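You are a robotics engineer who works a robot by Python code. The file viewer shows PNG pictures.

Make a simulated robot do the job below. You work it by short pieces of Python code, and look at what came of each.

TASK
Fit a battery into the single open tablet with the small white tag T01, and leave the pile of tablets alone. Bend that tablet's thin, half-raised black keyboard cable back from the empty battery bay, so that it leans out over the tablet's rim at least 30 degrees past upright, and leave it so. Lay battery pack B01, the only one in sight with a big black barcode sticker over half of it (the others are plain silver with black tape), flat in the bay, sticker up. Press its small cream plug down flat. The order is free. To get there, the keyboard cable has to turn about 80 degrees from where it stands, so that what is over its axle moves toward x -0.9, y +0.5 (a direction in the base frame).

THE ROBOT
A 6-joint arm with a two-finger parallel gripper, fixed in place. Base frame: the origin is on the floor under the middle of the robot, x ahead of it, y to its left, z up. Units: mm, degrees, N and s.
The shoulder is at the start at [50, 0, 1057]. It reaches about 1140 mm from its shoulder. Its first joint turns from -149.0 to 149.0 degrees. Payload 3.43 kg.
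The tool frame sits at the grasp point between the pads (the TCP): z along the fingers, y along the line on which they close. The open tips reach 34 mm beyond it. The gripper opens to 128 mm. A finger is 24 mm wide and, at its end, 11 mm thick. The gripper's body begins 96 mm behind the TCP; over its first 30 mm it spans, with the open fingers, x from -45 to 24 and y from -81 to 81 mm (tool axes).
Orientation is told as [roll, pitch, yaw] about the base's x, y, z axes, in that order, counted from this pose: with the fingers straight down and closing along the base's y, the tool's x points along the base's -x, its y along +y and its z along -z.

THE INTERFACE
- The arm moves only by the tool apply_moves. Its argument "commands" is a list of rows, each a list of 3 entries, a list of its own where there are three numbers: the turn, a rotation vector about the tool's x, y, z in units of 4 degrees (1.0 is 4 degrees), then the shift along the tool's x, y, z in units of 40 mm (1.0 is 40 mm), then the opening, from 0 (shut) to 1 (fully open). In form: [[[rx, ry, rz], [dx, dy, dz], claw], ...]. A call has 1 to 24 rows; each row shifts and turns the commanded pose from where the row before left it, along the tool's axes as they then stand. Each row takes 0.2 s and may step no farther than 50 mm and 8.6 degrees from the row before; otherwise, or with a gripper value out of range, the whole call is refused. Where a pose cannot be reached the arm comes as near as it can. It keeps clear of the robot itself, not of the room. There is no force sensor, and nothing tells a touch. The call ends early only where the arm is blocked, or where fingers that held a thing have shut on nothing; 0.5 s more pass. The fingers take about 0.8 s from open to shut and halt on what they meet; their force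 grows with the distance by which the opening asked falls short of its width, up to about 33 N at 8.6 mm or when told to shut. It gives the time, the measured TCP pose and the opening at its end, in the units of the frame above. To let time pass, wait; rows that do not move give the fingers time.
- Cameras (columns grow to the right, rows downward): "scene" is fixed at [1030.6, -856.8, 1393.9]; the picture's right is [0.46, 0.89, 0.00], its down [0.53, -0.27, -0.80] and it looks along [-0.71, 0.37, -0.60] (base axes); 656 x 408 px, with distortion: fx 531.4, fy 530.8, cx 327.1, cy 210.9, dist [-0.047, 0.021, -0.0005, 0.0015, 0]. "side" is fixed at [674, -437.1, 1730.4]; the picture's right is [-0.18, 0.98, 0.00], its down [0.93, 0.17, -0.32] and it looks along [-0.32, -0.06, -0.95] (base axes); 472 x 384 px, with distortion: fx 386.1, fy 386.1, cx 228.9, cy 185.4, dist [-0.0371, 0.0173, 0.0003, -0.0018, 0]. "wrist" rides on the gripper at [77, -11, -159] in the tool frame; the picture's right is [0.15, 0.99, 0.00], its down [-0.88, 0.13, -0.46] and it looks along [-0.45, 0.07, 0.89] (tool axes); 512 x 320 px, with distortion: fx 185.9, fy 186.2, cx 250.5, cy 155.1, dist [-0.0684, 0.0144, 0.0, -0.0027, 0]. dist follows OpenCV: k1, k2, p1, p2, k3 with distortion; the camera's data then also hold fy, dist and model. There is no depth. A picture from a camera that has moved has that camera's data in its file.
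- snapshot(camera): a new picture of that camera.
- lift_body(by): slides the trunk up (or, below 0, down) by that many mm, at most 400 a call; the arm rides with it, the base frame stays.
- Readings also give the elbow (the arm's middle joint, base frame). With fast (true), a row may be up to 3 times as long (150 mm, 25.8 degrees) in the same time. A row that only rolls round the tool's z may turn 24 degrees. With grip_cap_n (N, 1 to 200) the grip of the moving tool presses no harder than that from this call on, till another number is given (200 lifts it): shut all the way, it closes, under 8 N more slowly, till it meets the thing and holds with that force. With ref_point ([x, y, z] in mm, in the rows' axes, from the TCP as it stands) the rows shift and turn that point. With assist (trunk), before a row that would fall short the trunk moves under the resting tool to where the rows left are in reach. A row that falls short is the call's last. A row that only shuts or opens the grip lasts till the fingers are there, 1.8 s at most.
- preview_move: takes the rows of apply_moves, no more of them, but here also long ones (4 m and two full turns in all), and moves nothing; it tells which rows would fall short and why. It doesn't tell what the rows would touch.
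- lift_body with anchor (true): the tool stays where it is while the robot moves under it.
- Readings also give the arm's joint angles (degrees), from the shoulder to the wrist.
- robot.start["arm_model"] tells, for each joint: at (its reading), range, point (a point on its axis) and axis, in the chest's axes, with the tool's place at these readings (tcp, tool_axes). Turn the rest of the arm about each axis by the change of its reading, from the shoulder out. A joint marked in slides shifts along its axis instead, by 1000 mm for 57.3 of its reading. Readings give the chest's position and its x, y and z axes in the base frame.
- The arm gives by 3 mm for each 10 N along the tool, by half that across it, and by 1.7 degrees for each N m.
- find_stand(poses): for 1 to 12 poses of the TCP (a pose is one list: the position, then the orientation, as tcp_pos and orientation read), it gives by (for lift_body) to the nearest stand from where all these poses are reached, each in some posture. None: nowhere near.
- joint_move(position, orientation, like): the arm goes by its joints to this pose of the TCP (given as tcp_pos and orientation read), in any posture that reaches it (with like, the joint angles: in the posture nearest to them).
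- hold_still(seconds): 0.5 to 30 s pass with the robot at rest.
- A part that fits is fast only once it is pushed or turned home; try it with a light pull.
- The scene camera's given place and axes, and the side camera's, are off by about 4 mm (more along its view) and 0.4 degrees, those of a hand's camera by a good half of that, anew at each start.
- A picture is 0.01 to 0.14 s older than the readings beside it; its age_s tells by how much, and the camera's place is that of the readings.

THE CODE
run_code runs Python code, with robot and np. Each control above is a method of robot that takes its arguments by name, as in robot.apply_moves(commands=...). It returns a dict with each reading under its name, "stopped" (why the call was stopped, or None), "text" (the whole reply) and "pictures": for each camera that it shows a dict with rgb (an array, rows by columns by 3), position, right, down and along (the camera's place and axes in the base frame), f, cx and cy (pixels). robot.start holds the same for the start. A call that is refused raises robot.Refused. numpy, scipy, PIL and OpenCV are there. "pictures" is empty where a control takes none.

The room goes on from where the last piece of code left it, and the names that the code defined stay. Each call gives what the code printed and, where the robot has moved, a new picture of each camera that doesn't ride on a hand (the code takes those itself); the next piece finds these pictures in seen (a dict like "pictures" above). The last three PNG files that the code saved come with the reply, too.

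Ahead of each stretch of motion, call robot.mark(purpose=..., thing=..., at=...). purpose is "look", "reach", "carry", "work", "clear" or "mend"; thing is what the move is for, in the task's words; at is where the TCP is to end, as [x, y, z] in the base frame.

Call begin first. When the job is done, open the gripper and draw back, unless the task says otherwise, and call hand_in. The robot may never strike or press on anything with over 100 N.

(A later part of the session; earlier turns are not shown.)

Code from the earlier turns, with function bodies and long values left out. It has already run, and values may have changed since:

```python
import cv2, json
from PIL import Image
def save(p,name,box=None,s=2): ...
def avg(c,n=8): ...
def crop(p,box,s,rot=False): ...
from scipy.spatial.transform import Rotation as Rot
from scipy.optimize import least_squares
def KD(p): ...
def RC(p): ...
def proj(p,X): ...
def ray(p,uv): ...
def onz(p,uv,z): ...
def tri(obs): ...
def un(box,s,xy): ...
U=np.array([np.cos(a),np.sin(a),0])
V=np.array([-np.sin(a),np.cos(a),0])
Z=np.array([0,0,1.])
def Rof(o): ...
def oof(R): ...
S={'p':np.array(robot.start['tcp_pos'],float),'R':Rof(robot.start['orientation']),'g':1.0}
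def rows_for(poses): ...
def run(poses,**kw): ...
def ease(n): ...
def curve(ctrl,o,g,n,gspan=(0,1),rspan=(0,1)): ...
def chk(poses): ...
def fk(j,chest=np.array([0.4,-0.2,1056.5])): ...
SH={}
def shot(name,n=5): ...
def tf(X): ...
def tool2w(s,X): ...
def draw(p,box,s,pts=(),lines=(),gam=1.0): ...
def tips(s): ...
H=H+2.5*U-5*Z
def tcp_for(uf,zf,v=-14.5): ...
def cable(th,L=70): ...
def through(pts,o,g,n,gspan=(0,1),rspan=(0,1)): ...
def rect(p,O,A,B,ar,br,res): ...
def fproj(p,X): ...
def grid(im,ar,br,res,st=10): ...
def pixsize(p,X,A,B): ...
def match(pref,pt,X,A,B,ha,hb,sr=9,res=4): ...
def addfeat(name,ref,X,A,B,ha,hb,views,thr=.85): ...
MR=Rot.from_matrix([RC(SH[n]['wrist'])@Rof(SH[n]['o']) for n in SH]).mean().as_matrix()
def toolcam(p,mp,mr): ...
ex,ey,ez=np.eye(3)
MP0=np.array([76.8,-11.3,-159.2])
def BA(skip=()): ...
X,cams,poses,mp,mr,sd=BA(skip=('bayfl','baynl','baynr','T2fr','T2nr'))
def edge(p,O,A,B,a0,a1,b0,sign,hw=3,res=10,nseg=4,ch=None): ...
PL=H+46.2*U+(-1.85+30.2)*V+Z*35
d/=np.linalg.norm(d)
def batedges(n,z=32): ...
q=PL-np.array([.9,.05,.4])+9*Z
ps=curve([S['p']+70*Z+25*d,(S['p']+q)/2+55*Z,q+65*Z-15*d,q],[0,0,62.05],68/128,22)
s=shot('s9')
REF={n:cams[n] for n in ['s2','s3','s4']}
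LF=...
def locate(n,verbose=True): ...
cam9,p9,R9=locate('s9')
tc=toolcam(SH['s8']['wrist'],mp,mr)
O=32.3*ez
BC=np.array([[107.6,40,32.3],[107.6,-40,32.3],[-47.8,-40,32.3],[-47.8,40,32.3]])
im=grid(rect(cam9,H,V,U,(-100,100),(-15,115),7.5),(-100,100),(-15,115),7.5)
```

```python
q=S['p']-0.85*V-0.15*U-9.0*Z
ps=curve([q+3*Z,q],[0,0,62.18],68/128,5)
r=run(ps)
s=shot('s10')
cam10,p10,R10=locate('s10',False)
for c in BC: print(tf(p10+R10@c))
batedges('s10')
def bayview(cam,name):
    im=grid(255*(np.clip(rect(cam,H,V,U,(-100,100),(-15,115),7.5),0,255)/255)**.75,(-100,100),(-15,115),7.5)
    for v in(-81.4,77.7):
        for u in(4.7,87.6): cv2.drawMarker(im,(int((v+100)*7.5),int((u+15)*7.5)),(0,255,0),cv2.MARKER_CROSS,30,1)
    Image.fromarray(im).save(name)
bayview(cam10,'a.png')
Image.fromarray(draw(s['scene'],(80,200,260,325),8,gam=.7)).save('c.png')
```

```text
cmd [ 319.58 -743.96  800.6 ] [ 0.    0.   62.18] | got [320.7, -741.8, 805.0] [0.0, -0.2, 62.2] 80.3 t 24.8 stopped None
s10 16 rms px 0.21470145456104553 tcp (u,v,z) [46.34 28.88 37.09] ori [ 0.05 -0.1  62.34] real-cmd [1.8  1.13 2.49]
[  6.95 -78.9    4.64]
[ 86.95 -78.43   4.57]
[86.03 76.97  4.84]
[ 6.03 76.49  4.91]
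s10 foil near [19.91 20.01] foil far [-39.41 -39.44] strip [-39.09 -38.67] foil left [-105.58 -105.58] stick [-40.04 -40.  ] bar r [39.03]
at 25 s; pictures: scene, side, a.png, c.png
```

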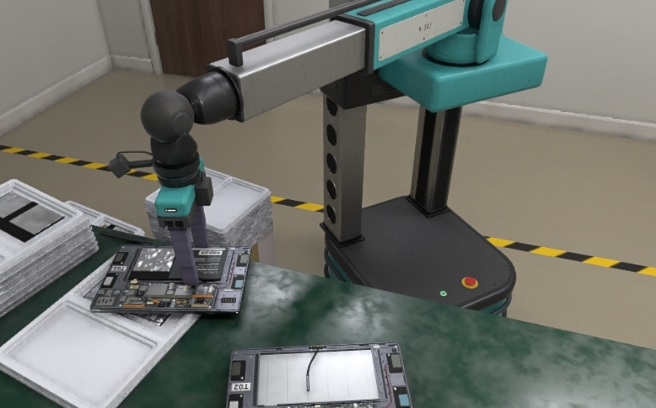

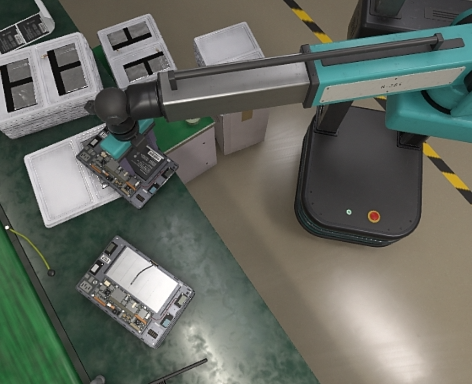

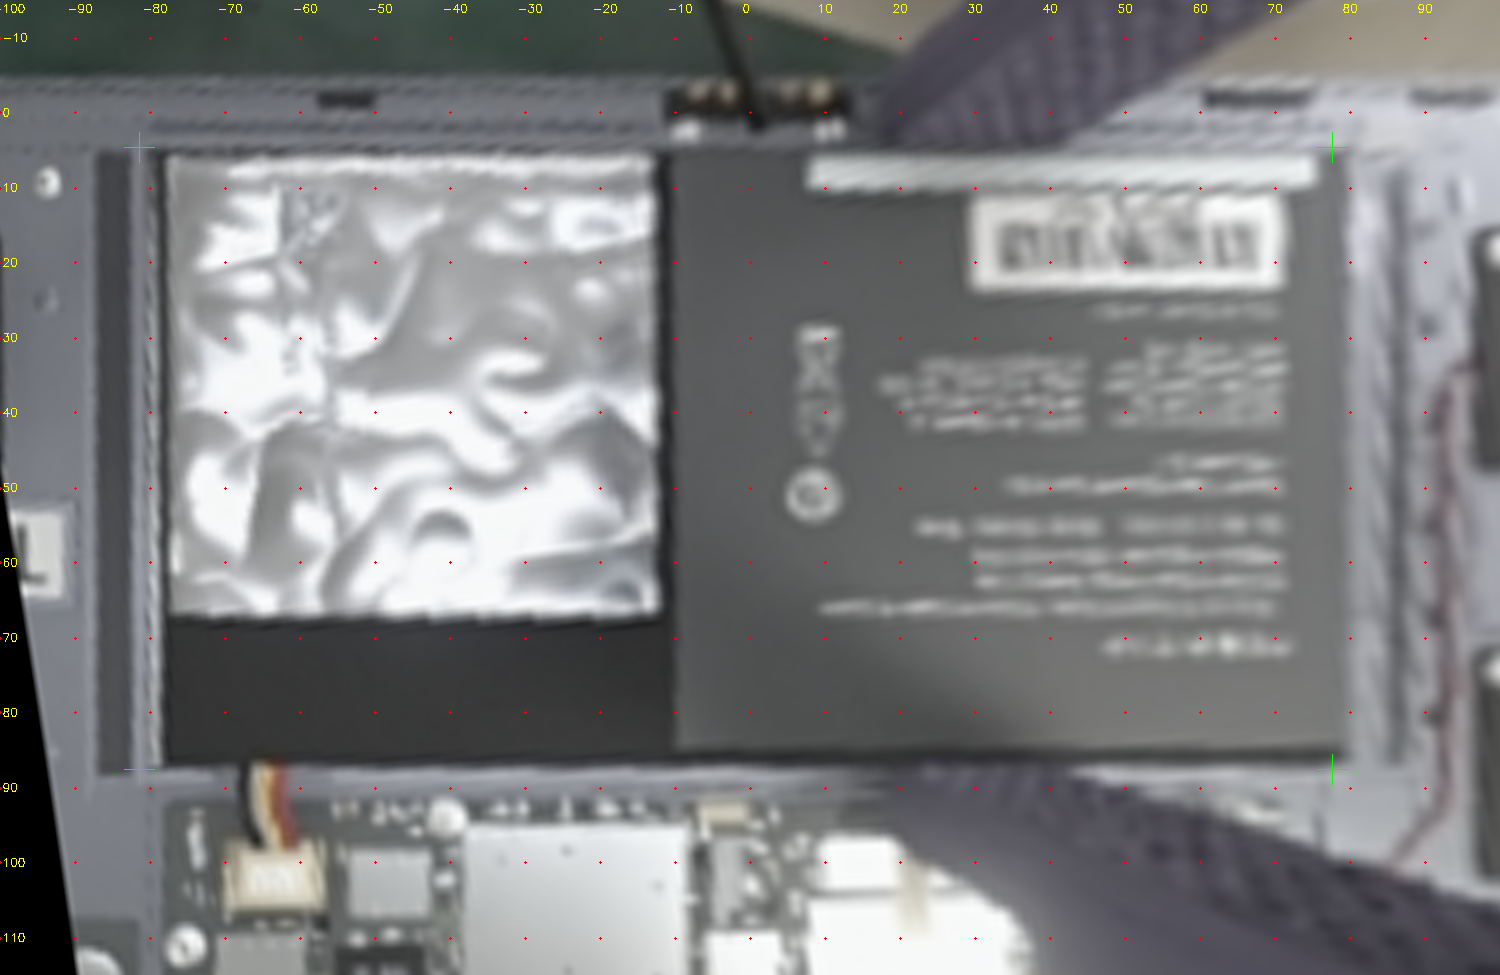

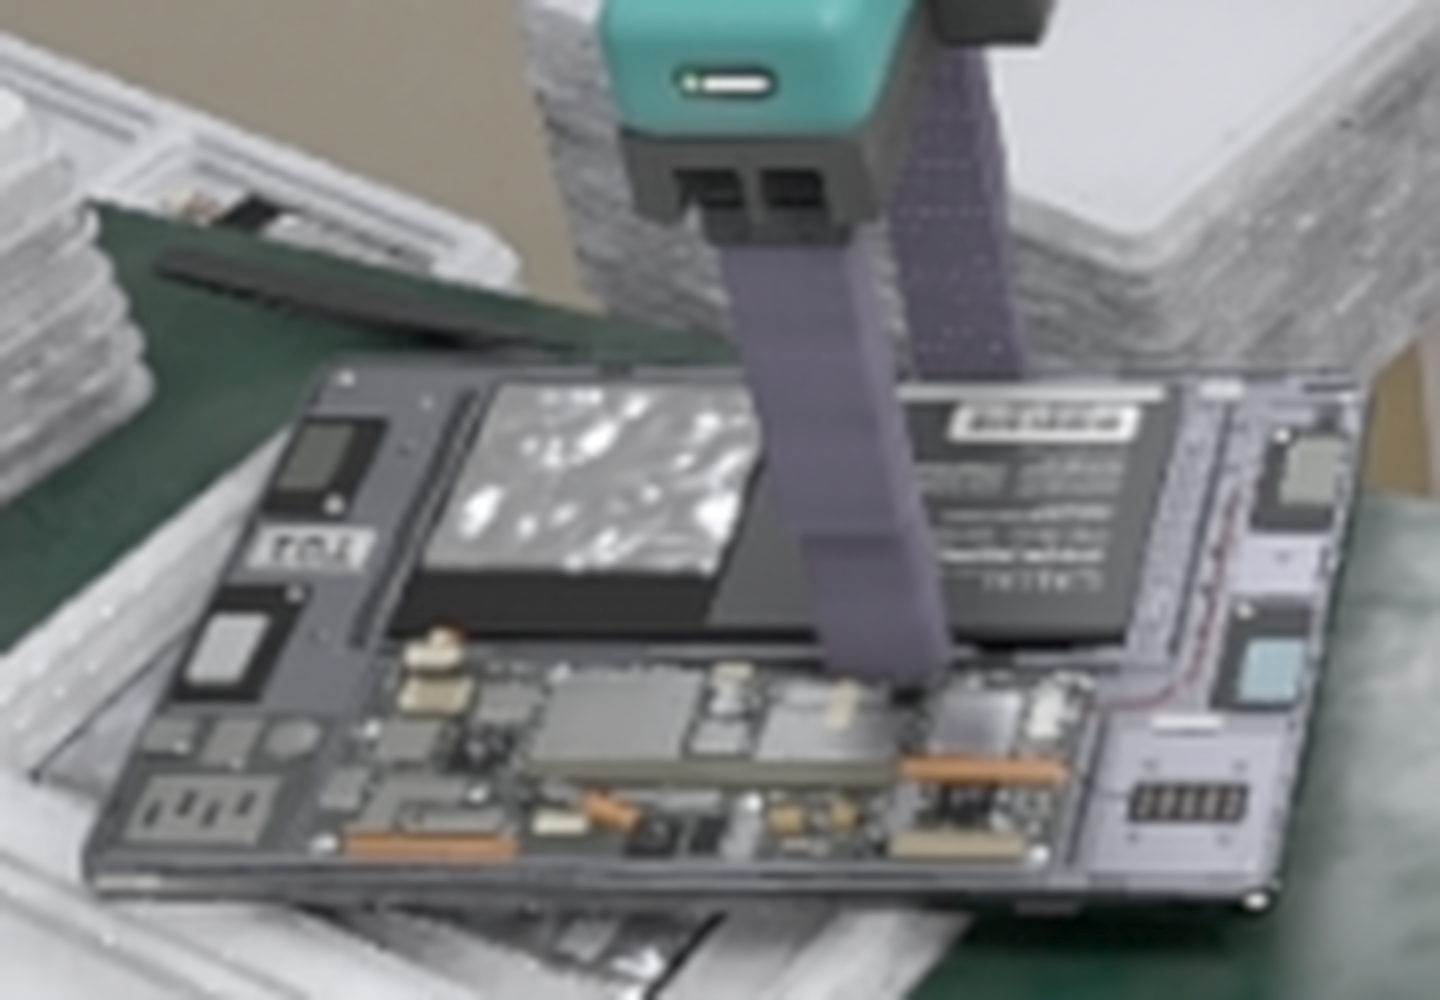

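```python
def readpose(p):
    R2=RC(p).T@MR;return p['position']-R2@MP0,oof(R2)
for n in ['s7','s8','s9','s10']: print(n,readpose(SH[n]['wrist']),SH[n]['cp'])
print(r['text'])
s=shot('s11')
print(readpose(s['wrist']))
cam11,p11,R11=locate('s11',True)
for c in BC: print(tf(p11+R11@c))
batedges('s11')
Image.fromarray(np.vstack([draw(SH[n]['scene'],(85,235,260,320),7,gam=.7) for n in ['s9','s11']])).save('c.png')
Image.fromarray(np.hstack([draw(SH[n]['side'],(95,115,185,215),8,gam=.7) for n in ['s9','s11']])).save('b.png')
```

```text
s7 (array([ 682.27, -385.68,  785.87]), array([ 0.12,  0.04, 56.95])) [ 679.71 -386.13  783.9 ]
s8 (array([ 675.16, -391.25,  815.2 ]), array([-0.1 , -0.09, 57.04])) [ 674.04 -391.77  813.9 ]
s9 (array([ 321.49, -744.08,  809.43]), array([-0.18,  0.17, 61.93])) [ 320.11 -743.28  809.6 ]
s10 (array([ 321.3 , -743.6 ,  803.51]), array([-0.16, -0.18, 62.31])) [ 319.58 -743.96  800.6 ]
clock: 24.8
tcp_pos: [320.7, -741.8, 805.0]
orientation: [0.0, -0.2, 62.2]
gripper_width: 80.3
joint angles: [70.0, 89.5, 0.0, 15.5, 0.2, -89.5, -132.3]
elbow: [287.1, -651.9, 1049.9]
joints allow a turn about the tool's z of: [300.0, -40.0]
trunk travel left (down, up): [-532.0, 178.0]
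chest position: [0.3, 0.0, 1056.6]
chest axes: [[1.0, 0.0, 0.0003], [0.0, 1.0, -0.0002], [-0.0003, 0.0002, 1.0]]
(array([ 321.3 , -743.6 ,  803.51]), array([-0.16, -0.18, 62.31]))
s3 -93.4 9.4 0.97 (-0.86,-0.10)
s4 -93.4 9.4 0.99 (-0.75,-0.13)
s3 -54 -1.5 0.92 (-0.92,-0.30)
s2 -54 -1.5 0.97 (-0.80,0.05)
s3 67 -1.5 0.92 (-3.61,0.46)
s4 100.2 74.3 0.96 (-3.55,-0.36)
s3 -77 110.5 0.98 (-1.37,-0.73)
s2 -77 110.5 0.97 (-1.27,-1.00)
s3 -49.5 117 0.95 (-1.50,-1.01)
s2 -74 143.2 0.97 (-1.62,-1.29)
s2 -51.6 143 0.92 (-1.55,-1.36)
s3 -47.5 102.5 0.97 (-1.55,-1.07)
s2 -87 87 0.99 (-1.19,-0.88)
s2 -87 6 1.00 (-0.97,-0.04)
s3 7.5 128.5 0.92 (-2.02,-0.91)
s3 -46.5 129 0.97 (-1.77,-1.22)
s11 16 rms px 0.21448114993887543 tcp (u,v,z) [46.34 28.88 37.09] ori [ 0.05 -0.1  62.34] real-cmd [1.8  1.13 2.49]
[  6.95 -78.9    4.64]
[ 86.95 -78.43   4.57]
[86.03 76.97  4.84]
[ 6.03 76.5   4.91]
s11 foil near [19.92 20.01] foil far [-39.41 -39.44] strip [-39.09 -38.67] foil left [-105.58 -105.58] stick [-40.04 -40.  ] bar r [39.03]
at 25 s; pictures: c.png, b.png
```

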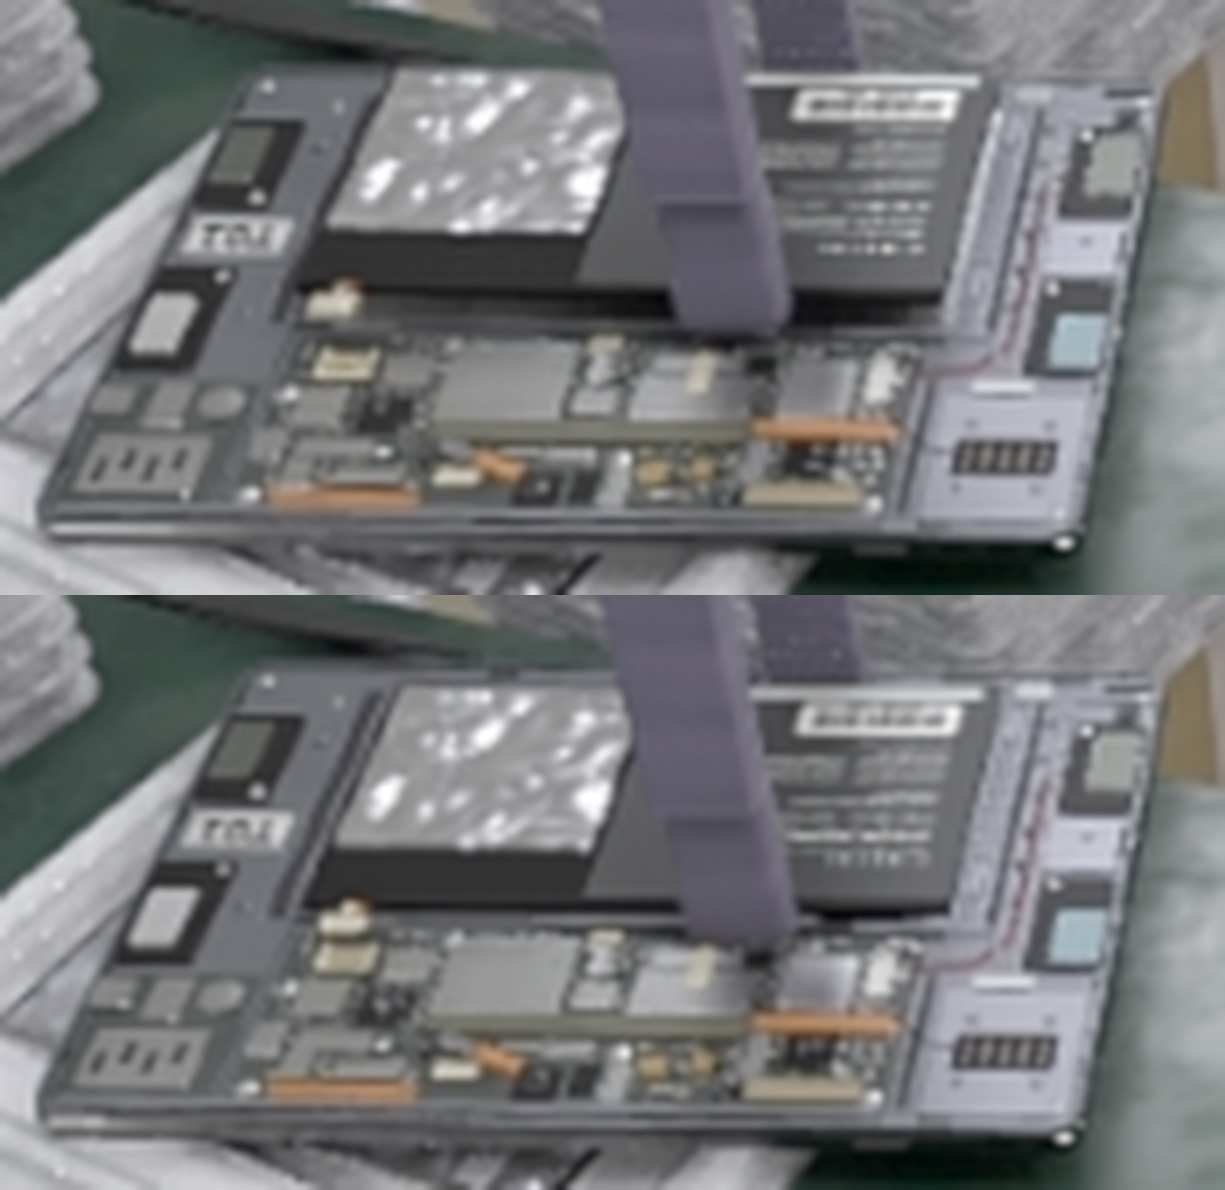

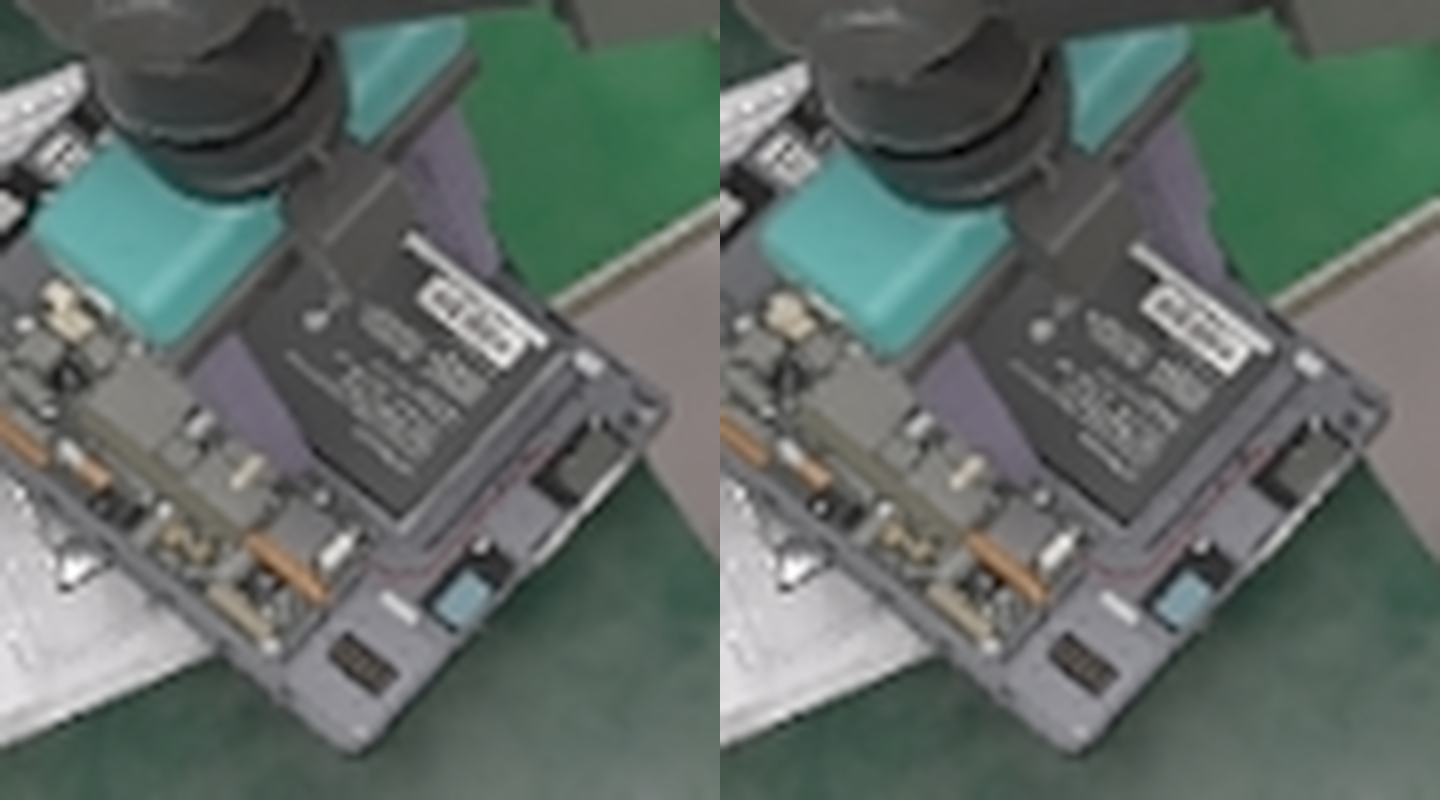

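```python
q=S['p']+2.6*Z-0.45*V-0.15*U
ps=curve([S['p']+2.4*Z,q],[0,0,62.0],68/128,3);ps.append(ps[-1])
r=run(ps)
s=shot('s12');print(readpose(s['wrist']),r['joint angles'])
cam12,p12,R12=locate('s12',False)
for c in BC: print(tf(p12+R12@c))
batedges('s12')
bayview(cam12,'a.png')
Image.fromarray(np.vstack([draw(SH[n]['scene'],(85,235,260,320),7,gam=.7) for n in ['s11','s12']])).save('c.png')
```

```text
cmd [ 319.23 -744.29  803.2 ] [ 0.  0. 62.] | got [320.9, -741.8, 805.2] [-0.2, 0.0, 62.3] 80.3 t 25.7 stopped None
(array([ 321.58, -742.87,  803.94]), array([-0.13, -0.05, 62.37])) [70.0, 89.5, 0.0, 15.5, 0.1, -89.5, -132.3]
s12 16 rms px 0.209408853676099 tcp (u,v,z) [46.31 28.85 37.28] ori [ 0.04 -0.06 62.37] real-cmd [2.1  1.44 0.08]
[  6.98 -78.98   4.9 ]
[ 86.98 -78.46   4.84]
[85.97 76.94  5.  ]
[ 5.97 76.42  5.06]
s12 foil near [19.92 20.01] foil far [-39.36 -39.4 ] strip [-39.09 -38.68] foil left [-105.55 -105.55] stick [-40.05 -40.02] bar r [39.07]
at 26 s; pictures: scene, side, a.png, c.png
```

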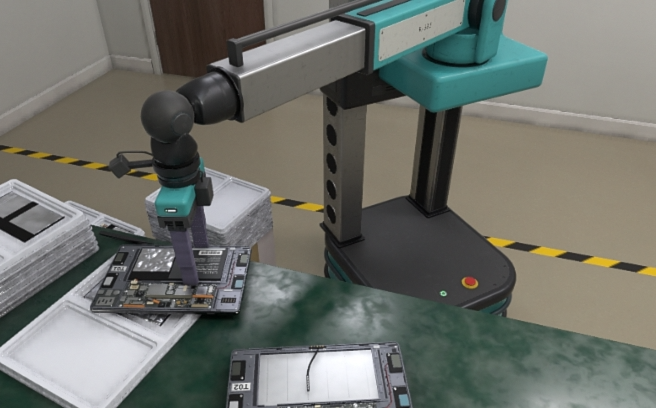

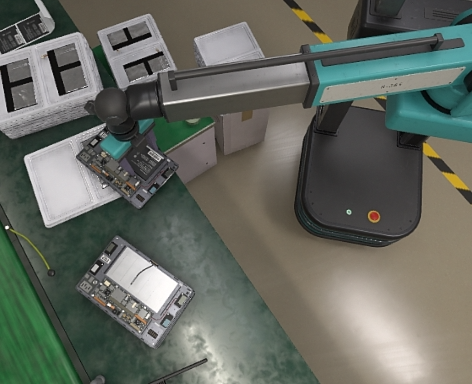

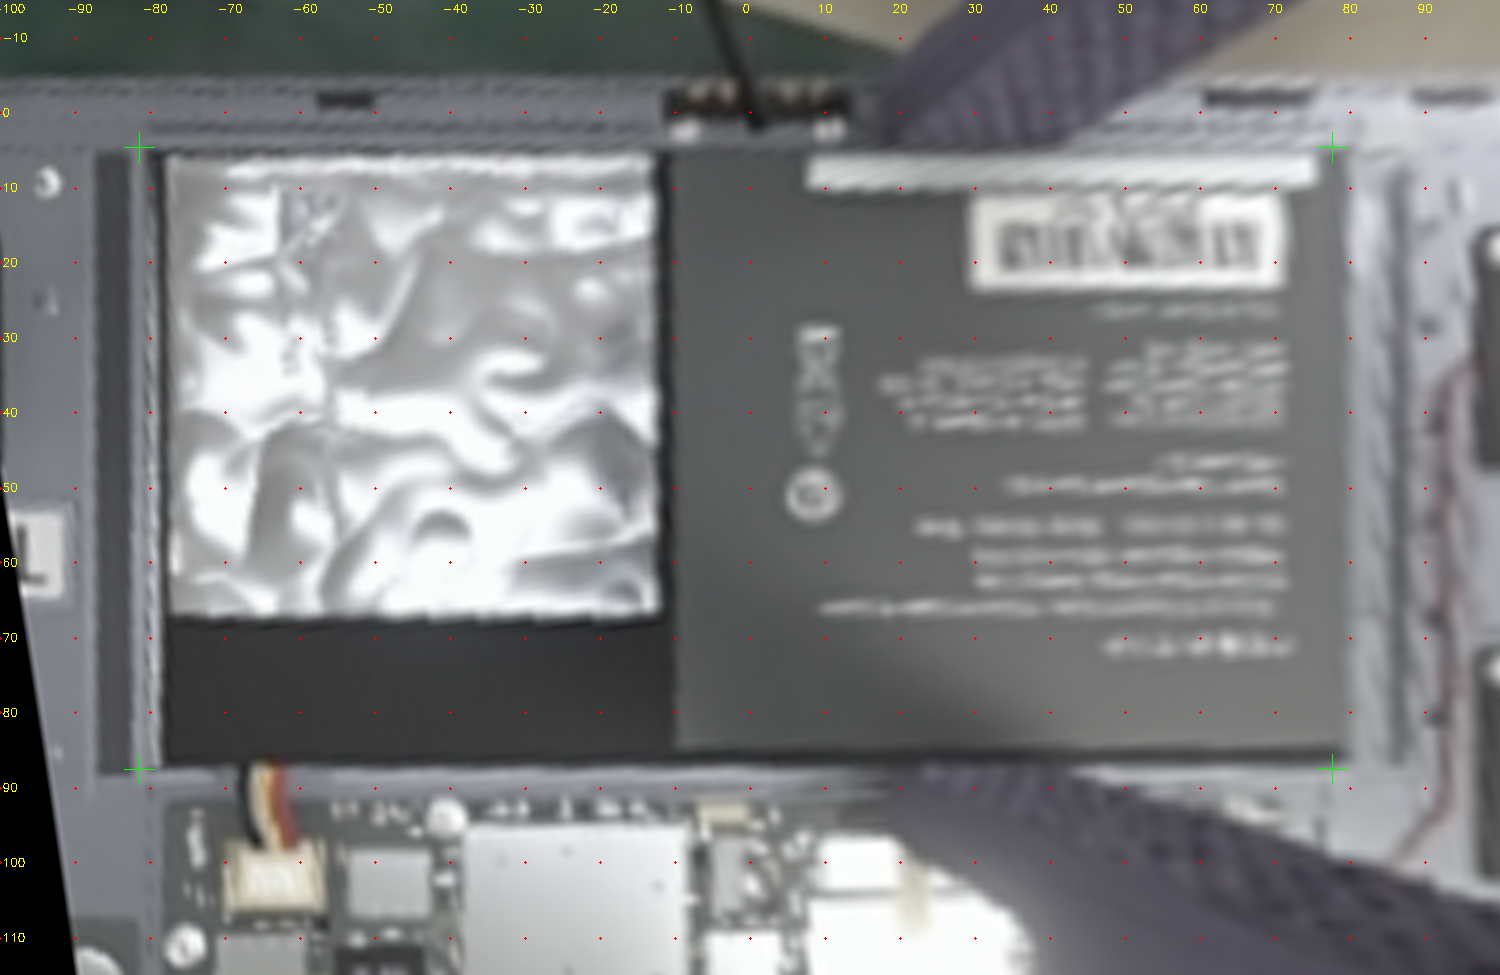

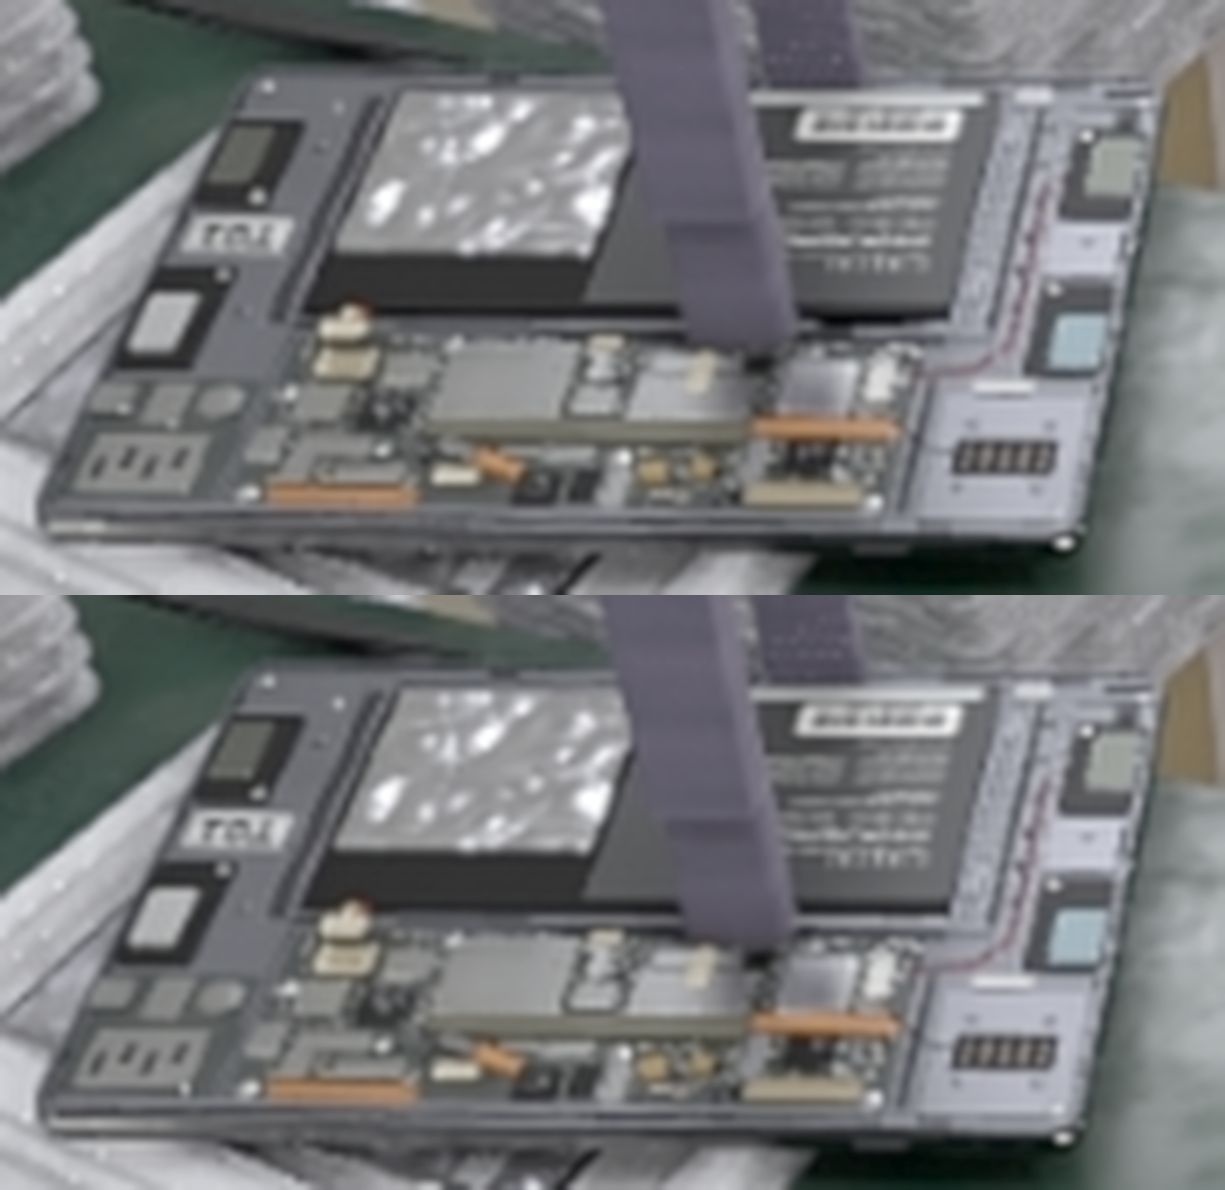

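```python
q=S['p']+0.9*Z-0.5*V
ps=curve([q],[0,0,62.0],68/128,2);ps.append(ps[-1])
r=run(ps)
s=shot('s13');print(readpose(s['wrist']),r['joint angles'])
cam13,p13,R13=locate('s13',False)
for c in BC: print(tf(p13+R13@c))
batedges('s13')
bayview(cam13,'a.png')
Image.fromarray(np.vstack([draw(SH[n]['scene'],(85,235,260,320),7,gam=.7) for n in ['s12','s13']])).save('c.png')
```

```text
cmd [ 319.   -744.73  804.1 ] [ 0.  0. 62.] | got [320.4, -744.4, 805.0] [-0.1, 0.0, 61.9] 80.3 t 26.5 stopped None
(array([ 320.97, -744.82,  804.97]), array([-0.19, -0.01, 61.99])) [70.0, 89.6, 0.0, 15.5, 0.1, -89.5, -131.9]
s13 16 rms px 0.16985471403444866 tcp (u,v,z) [46.24 27.59 38.19] ori [ 0.02 -0.03 61.89] real-cmd [1.69 0.81 0.09]
[  6.03 -79.92   5.85]
[ 86.03 -80.07   5.82]
[86.32 75.33  5.9 ]
[ 6.32 75.48  5.92]
s13 foil near [19.92 20.01] foil far [-39.23 -39.43] strip [-39.08 -38.69] foil left [-105.6 -105.6] stick [-40.05 -40.02] bar r [39.07]
at 27 s; pictures: scene, side, a.png, c.png
```

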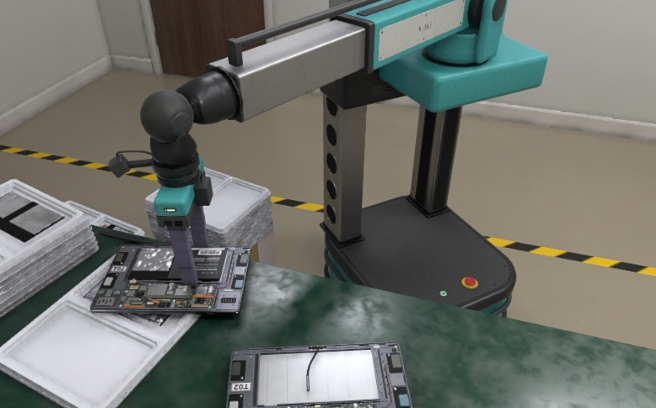

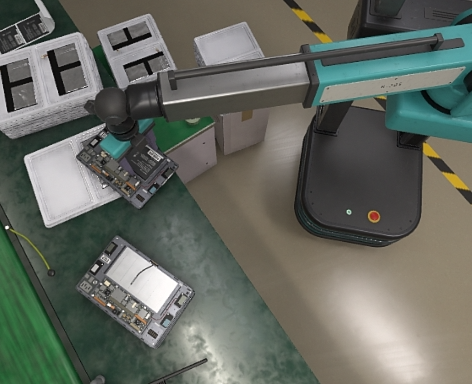

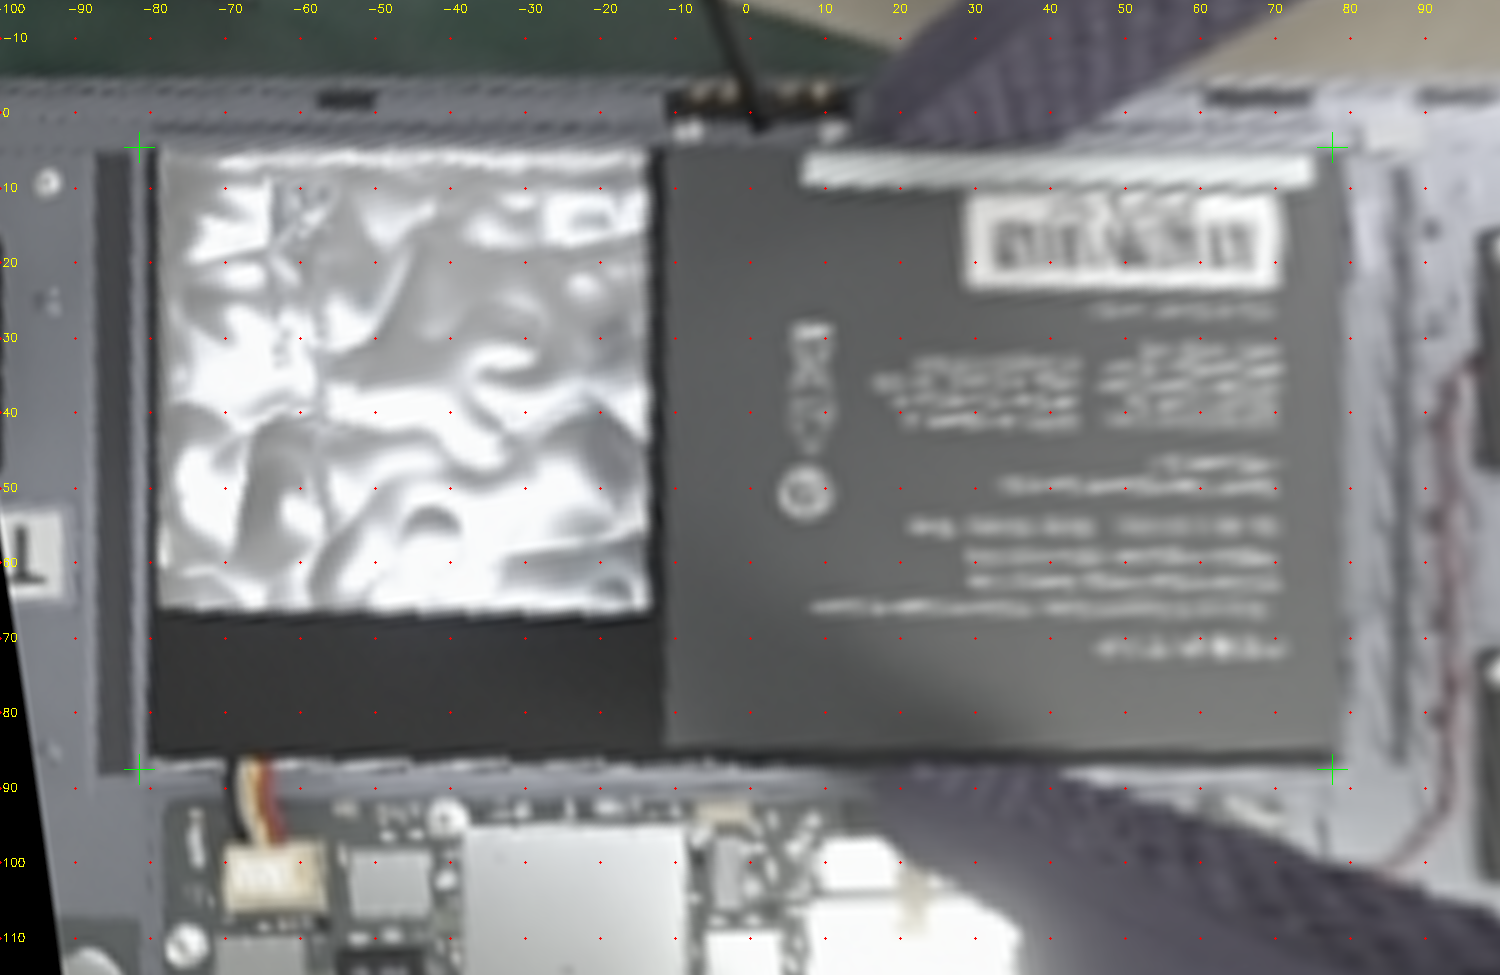

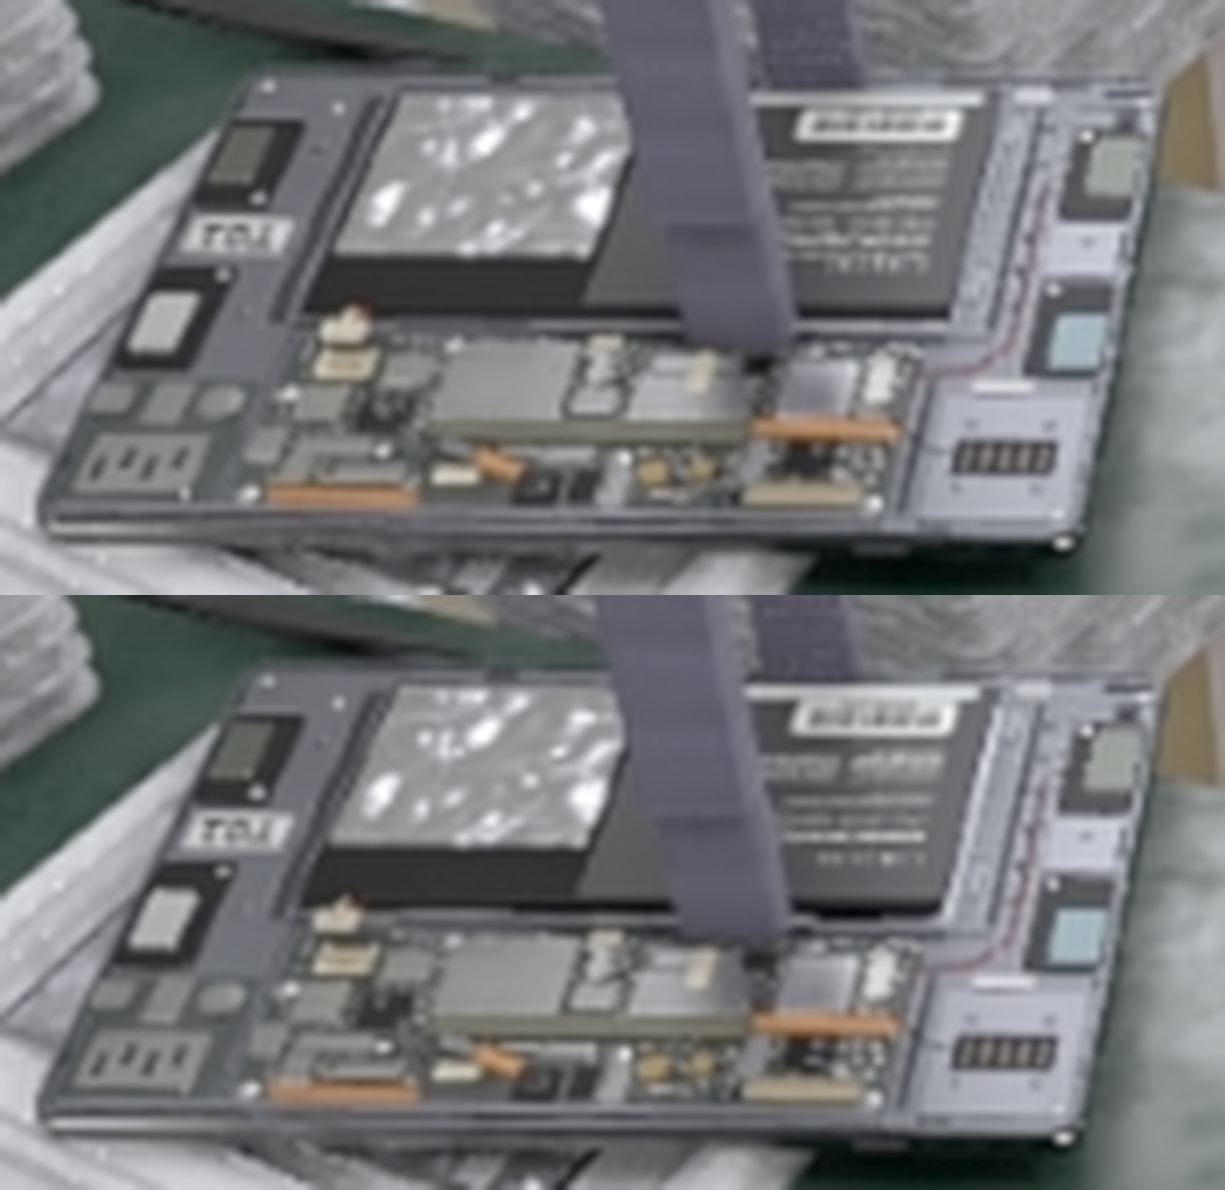

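```python
q=S['p']-0.65*Z
ps=curve([q],[0,0,62.0],68/128,1);ps.append(ps[-1])
r=run(ps)
robot.mark(purpose='clear',thing='battery pack B01',at=[float(x) for x in q+25*Z+8*U-10*V])
r=run([(q,S['R'],87/128)])
s=shot('s14');print(readpose(s['wrist']),r['joint angles'])
cam14,p14,R14=locate('s14',False)
bayview(cam14,'a.png')
Image.fromarray(np.vstack([draw(SH[n]['scene'],(85,235,260,320),7,gam=.7) for n in ['s13','s14']])).save('c.png')
```

```text
cmd [ 319.   -744.73  803.45] [ 0.  0. 62.] | got [320.4, -744.4, 805.1] [-0.1, 0.0, 61.9] 80.3 t 27.0 stopped None
cmd [ 319.   -744.73  803.45] [ 0.  0. 62.] | got [320.5, -745.4, 805.3] [-0.1, 0.0, 61.9] 87.2 t 28.0 stopped None
(array([ 321.81, -743.94,  804.13]), array([-0.18,  0.03, 61.89])) [70.0, 89.6, 0.0, 15.6, 0.1, -89.5, -131.9]
s14 16 rms px 0.16464253274295854 tcp (u,v,z) [47.18 27.53 38.24] ori [ 0.01 -0.02 61.89] real-cmd [2.49 0.32 0.79]
at 28 s; pictures: scene, side, a.png, c.png
```

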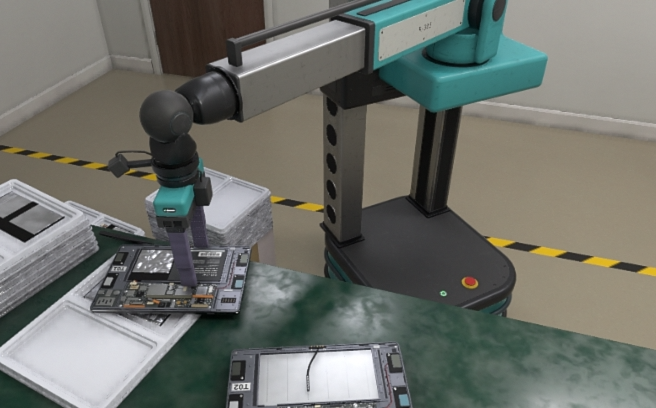

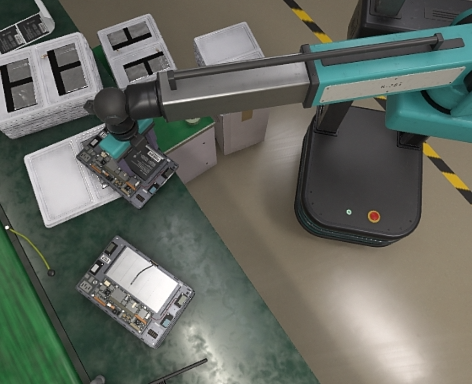

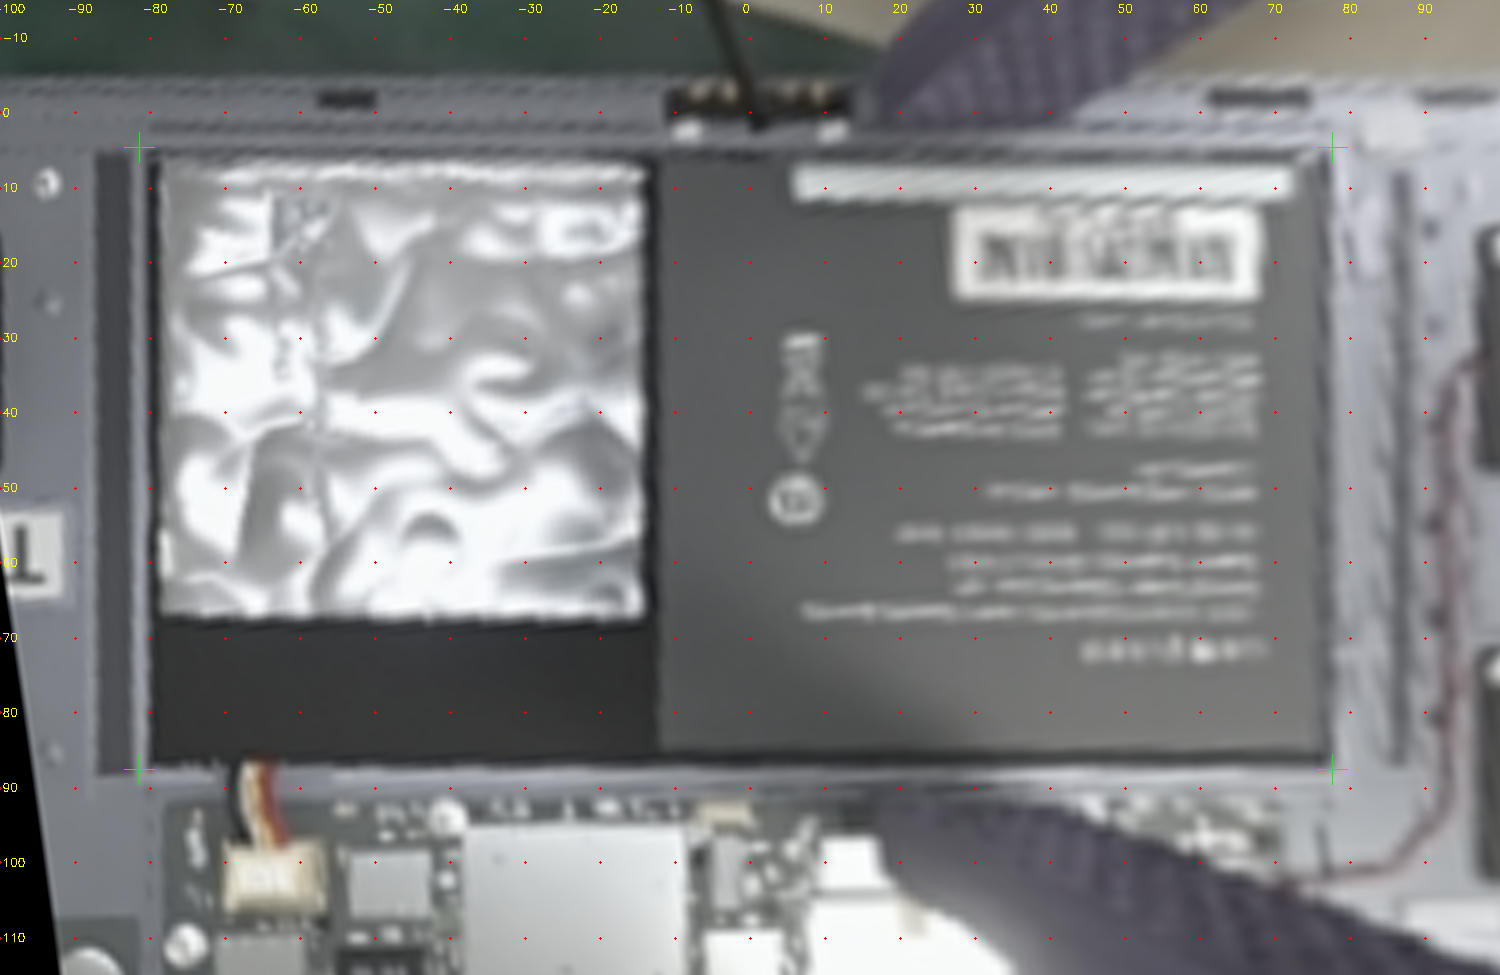

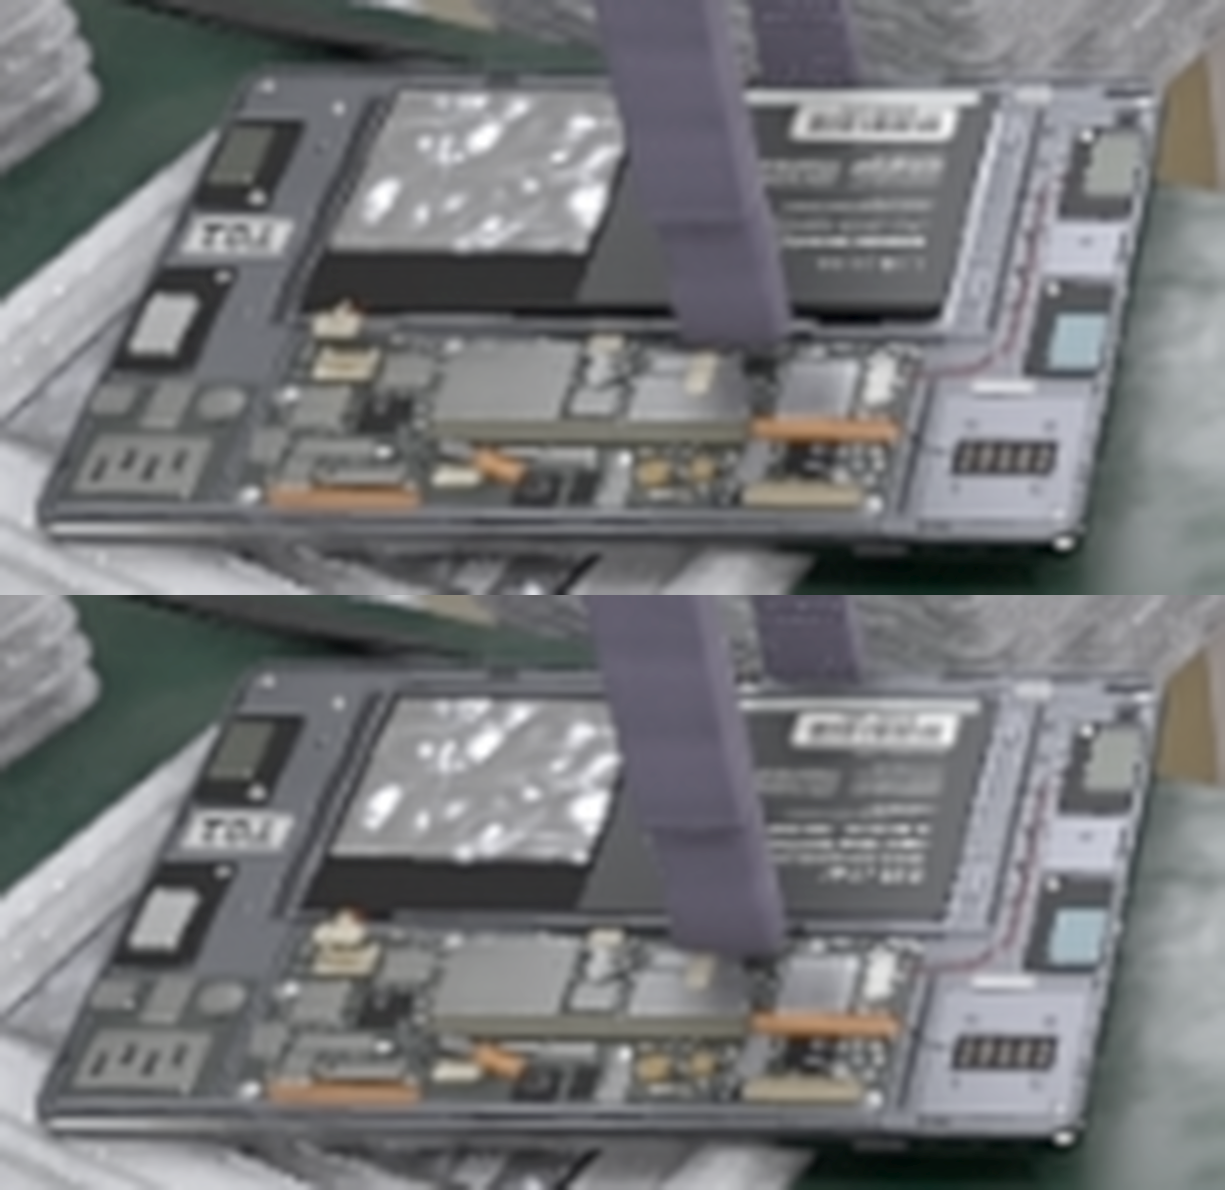

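```python
BF=[(19,-28,23,9),(-22,-5,7,15),(28,22,15,7),(-42,20,6,6),(-22,-36,5,3),(40,-36,4,3),(-10,17,14,6),(25,3,17,7),(0,-8,16,7),(-40,32,4,5)]
def batpose(cam):
    A=[];B=[];Pn=p13-5*Z
    for a,b,ha,hb in BF:
        loc=np.array([-a,-b,32.3]);ref=toolcam(SH['s13']['wrist'],Pn+R13@mp,mr@R13.T)
        uv,sc,dd=match(ref,cam,Pn+R13@loc,V,U,ha,hb,sr=4)
        if sc>.85 and (a,b)!=(-40,32): A.append(loc);B.append(uv);print((a,b),'%.2f (%.2f,%.2f)'%(sc,*dd))
    A=np.array(A);B=np.array(B);c=np.array([30,0,32.3])
    f=lambda x,L:Pn+R13@c+x[:3]+((L-c)@R13.T)@Rot.from_rotvec(x[3:],degrees=True).as_matrix().T
    sol=least_squares(lambda x:(fproj(cam,f(x,A))-B).ravel(),np.zeros(6));print(sol.x,np.sqrt(np.mean(sol.fun**2)))
    for X_ in f(sol.x,BC): print(tf(X_))
batpose(cam14)
for cam,z in [(cam13,5.87),(cam14,0.5)]:
    O=H+z*Z;print('foil far',edge(cam,O,V,U,-76,-16,6.8,1,nseg=3,hw=2)[:,1],'foil near',edge(cam,O,V,U,-76,-16,66.7,-1,nseg=3,hw=2)[:,1],'near',edge(cam,O,V,U,-55,10,86.5,1,nseg=3,hw=2)[:,1],'foil left',edge(cam,O,U,V,10,64,-78.3,1,nseg=2,hw=1.5)[:,1],'bar r',edge(cam,O,U,V,15,24,67,-1,nseg=1,hw=2)[:,1])
def fixed(n,c): return dict(cams[c],rgb=SH[n][c]['rgb'])
Image.fromarray(np.hstack([draw(fixed(n,'scene'),(118,270,150,296),22,gam=.8) for n in ['s13','s14']])).save('c.png')
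Image.fromarray(np.hstack([grid(rect(c_,H+z*Z,V,U,(-85,-40),(80,120),15),(-85,-40),(80,120),15,st=5) for c_,z in [(cams['s2'],0),(cam14,6)]])).save('a.png')
```

```text
(19, -28) 0.98 (0.22,0.55)
(-22, -5) 0.99 (0.22,0.71)
(28, 22) 0.94 (0.17,0.75)
(-42, 20) 0.99 (0.15,0.91)
(-22, -36) 0.99 (0.20,0.52)
(40, -36) 0.99 (0.20,0.48)
(-10, 17) 0.95 (0.23,0.86)
(25, 3) 0.95 (0.18,0.70)
(0, -8) 0.98 (0.32,0.68)
[ 0.7  -0.51  1.3  -0.43  0.66  0.14] 0.021704784765314945
[  7.07 -80.12   3.35]
[ 87.07 -80.09   2.79]
[86.99 75.3   1.  ]
[ 6.99 75.26  1.56]
foil far [6.97 6.54 6.7 ] foil near [65.96 66.04 66.17] near [85.47 85.88 86.39] foil left [-78.   -78.04] bar r [66.94]
foil far [7.07 6.81 7.1 ] foil near [67.01 67.01 67.11] near [87.37 87.38 87.27] foil left [-78.58 -78.58] bar r [67.46]
at 28 s; pictures: c.png, a.png
```

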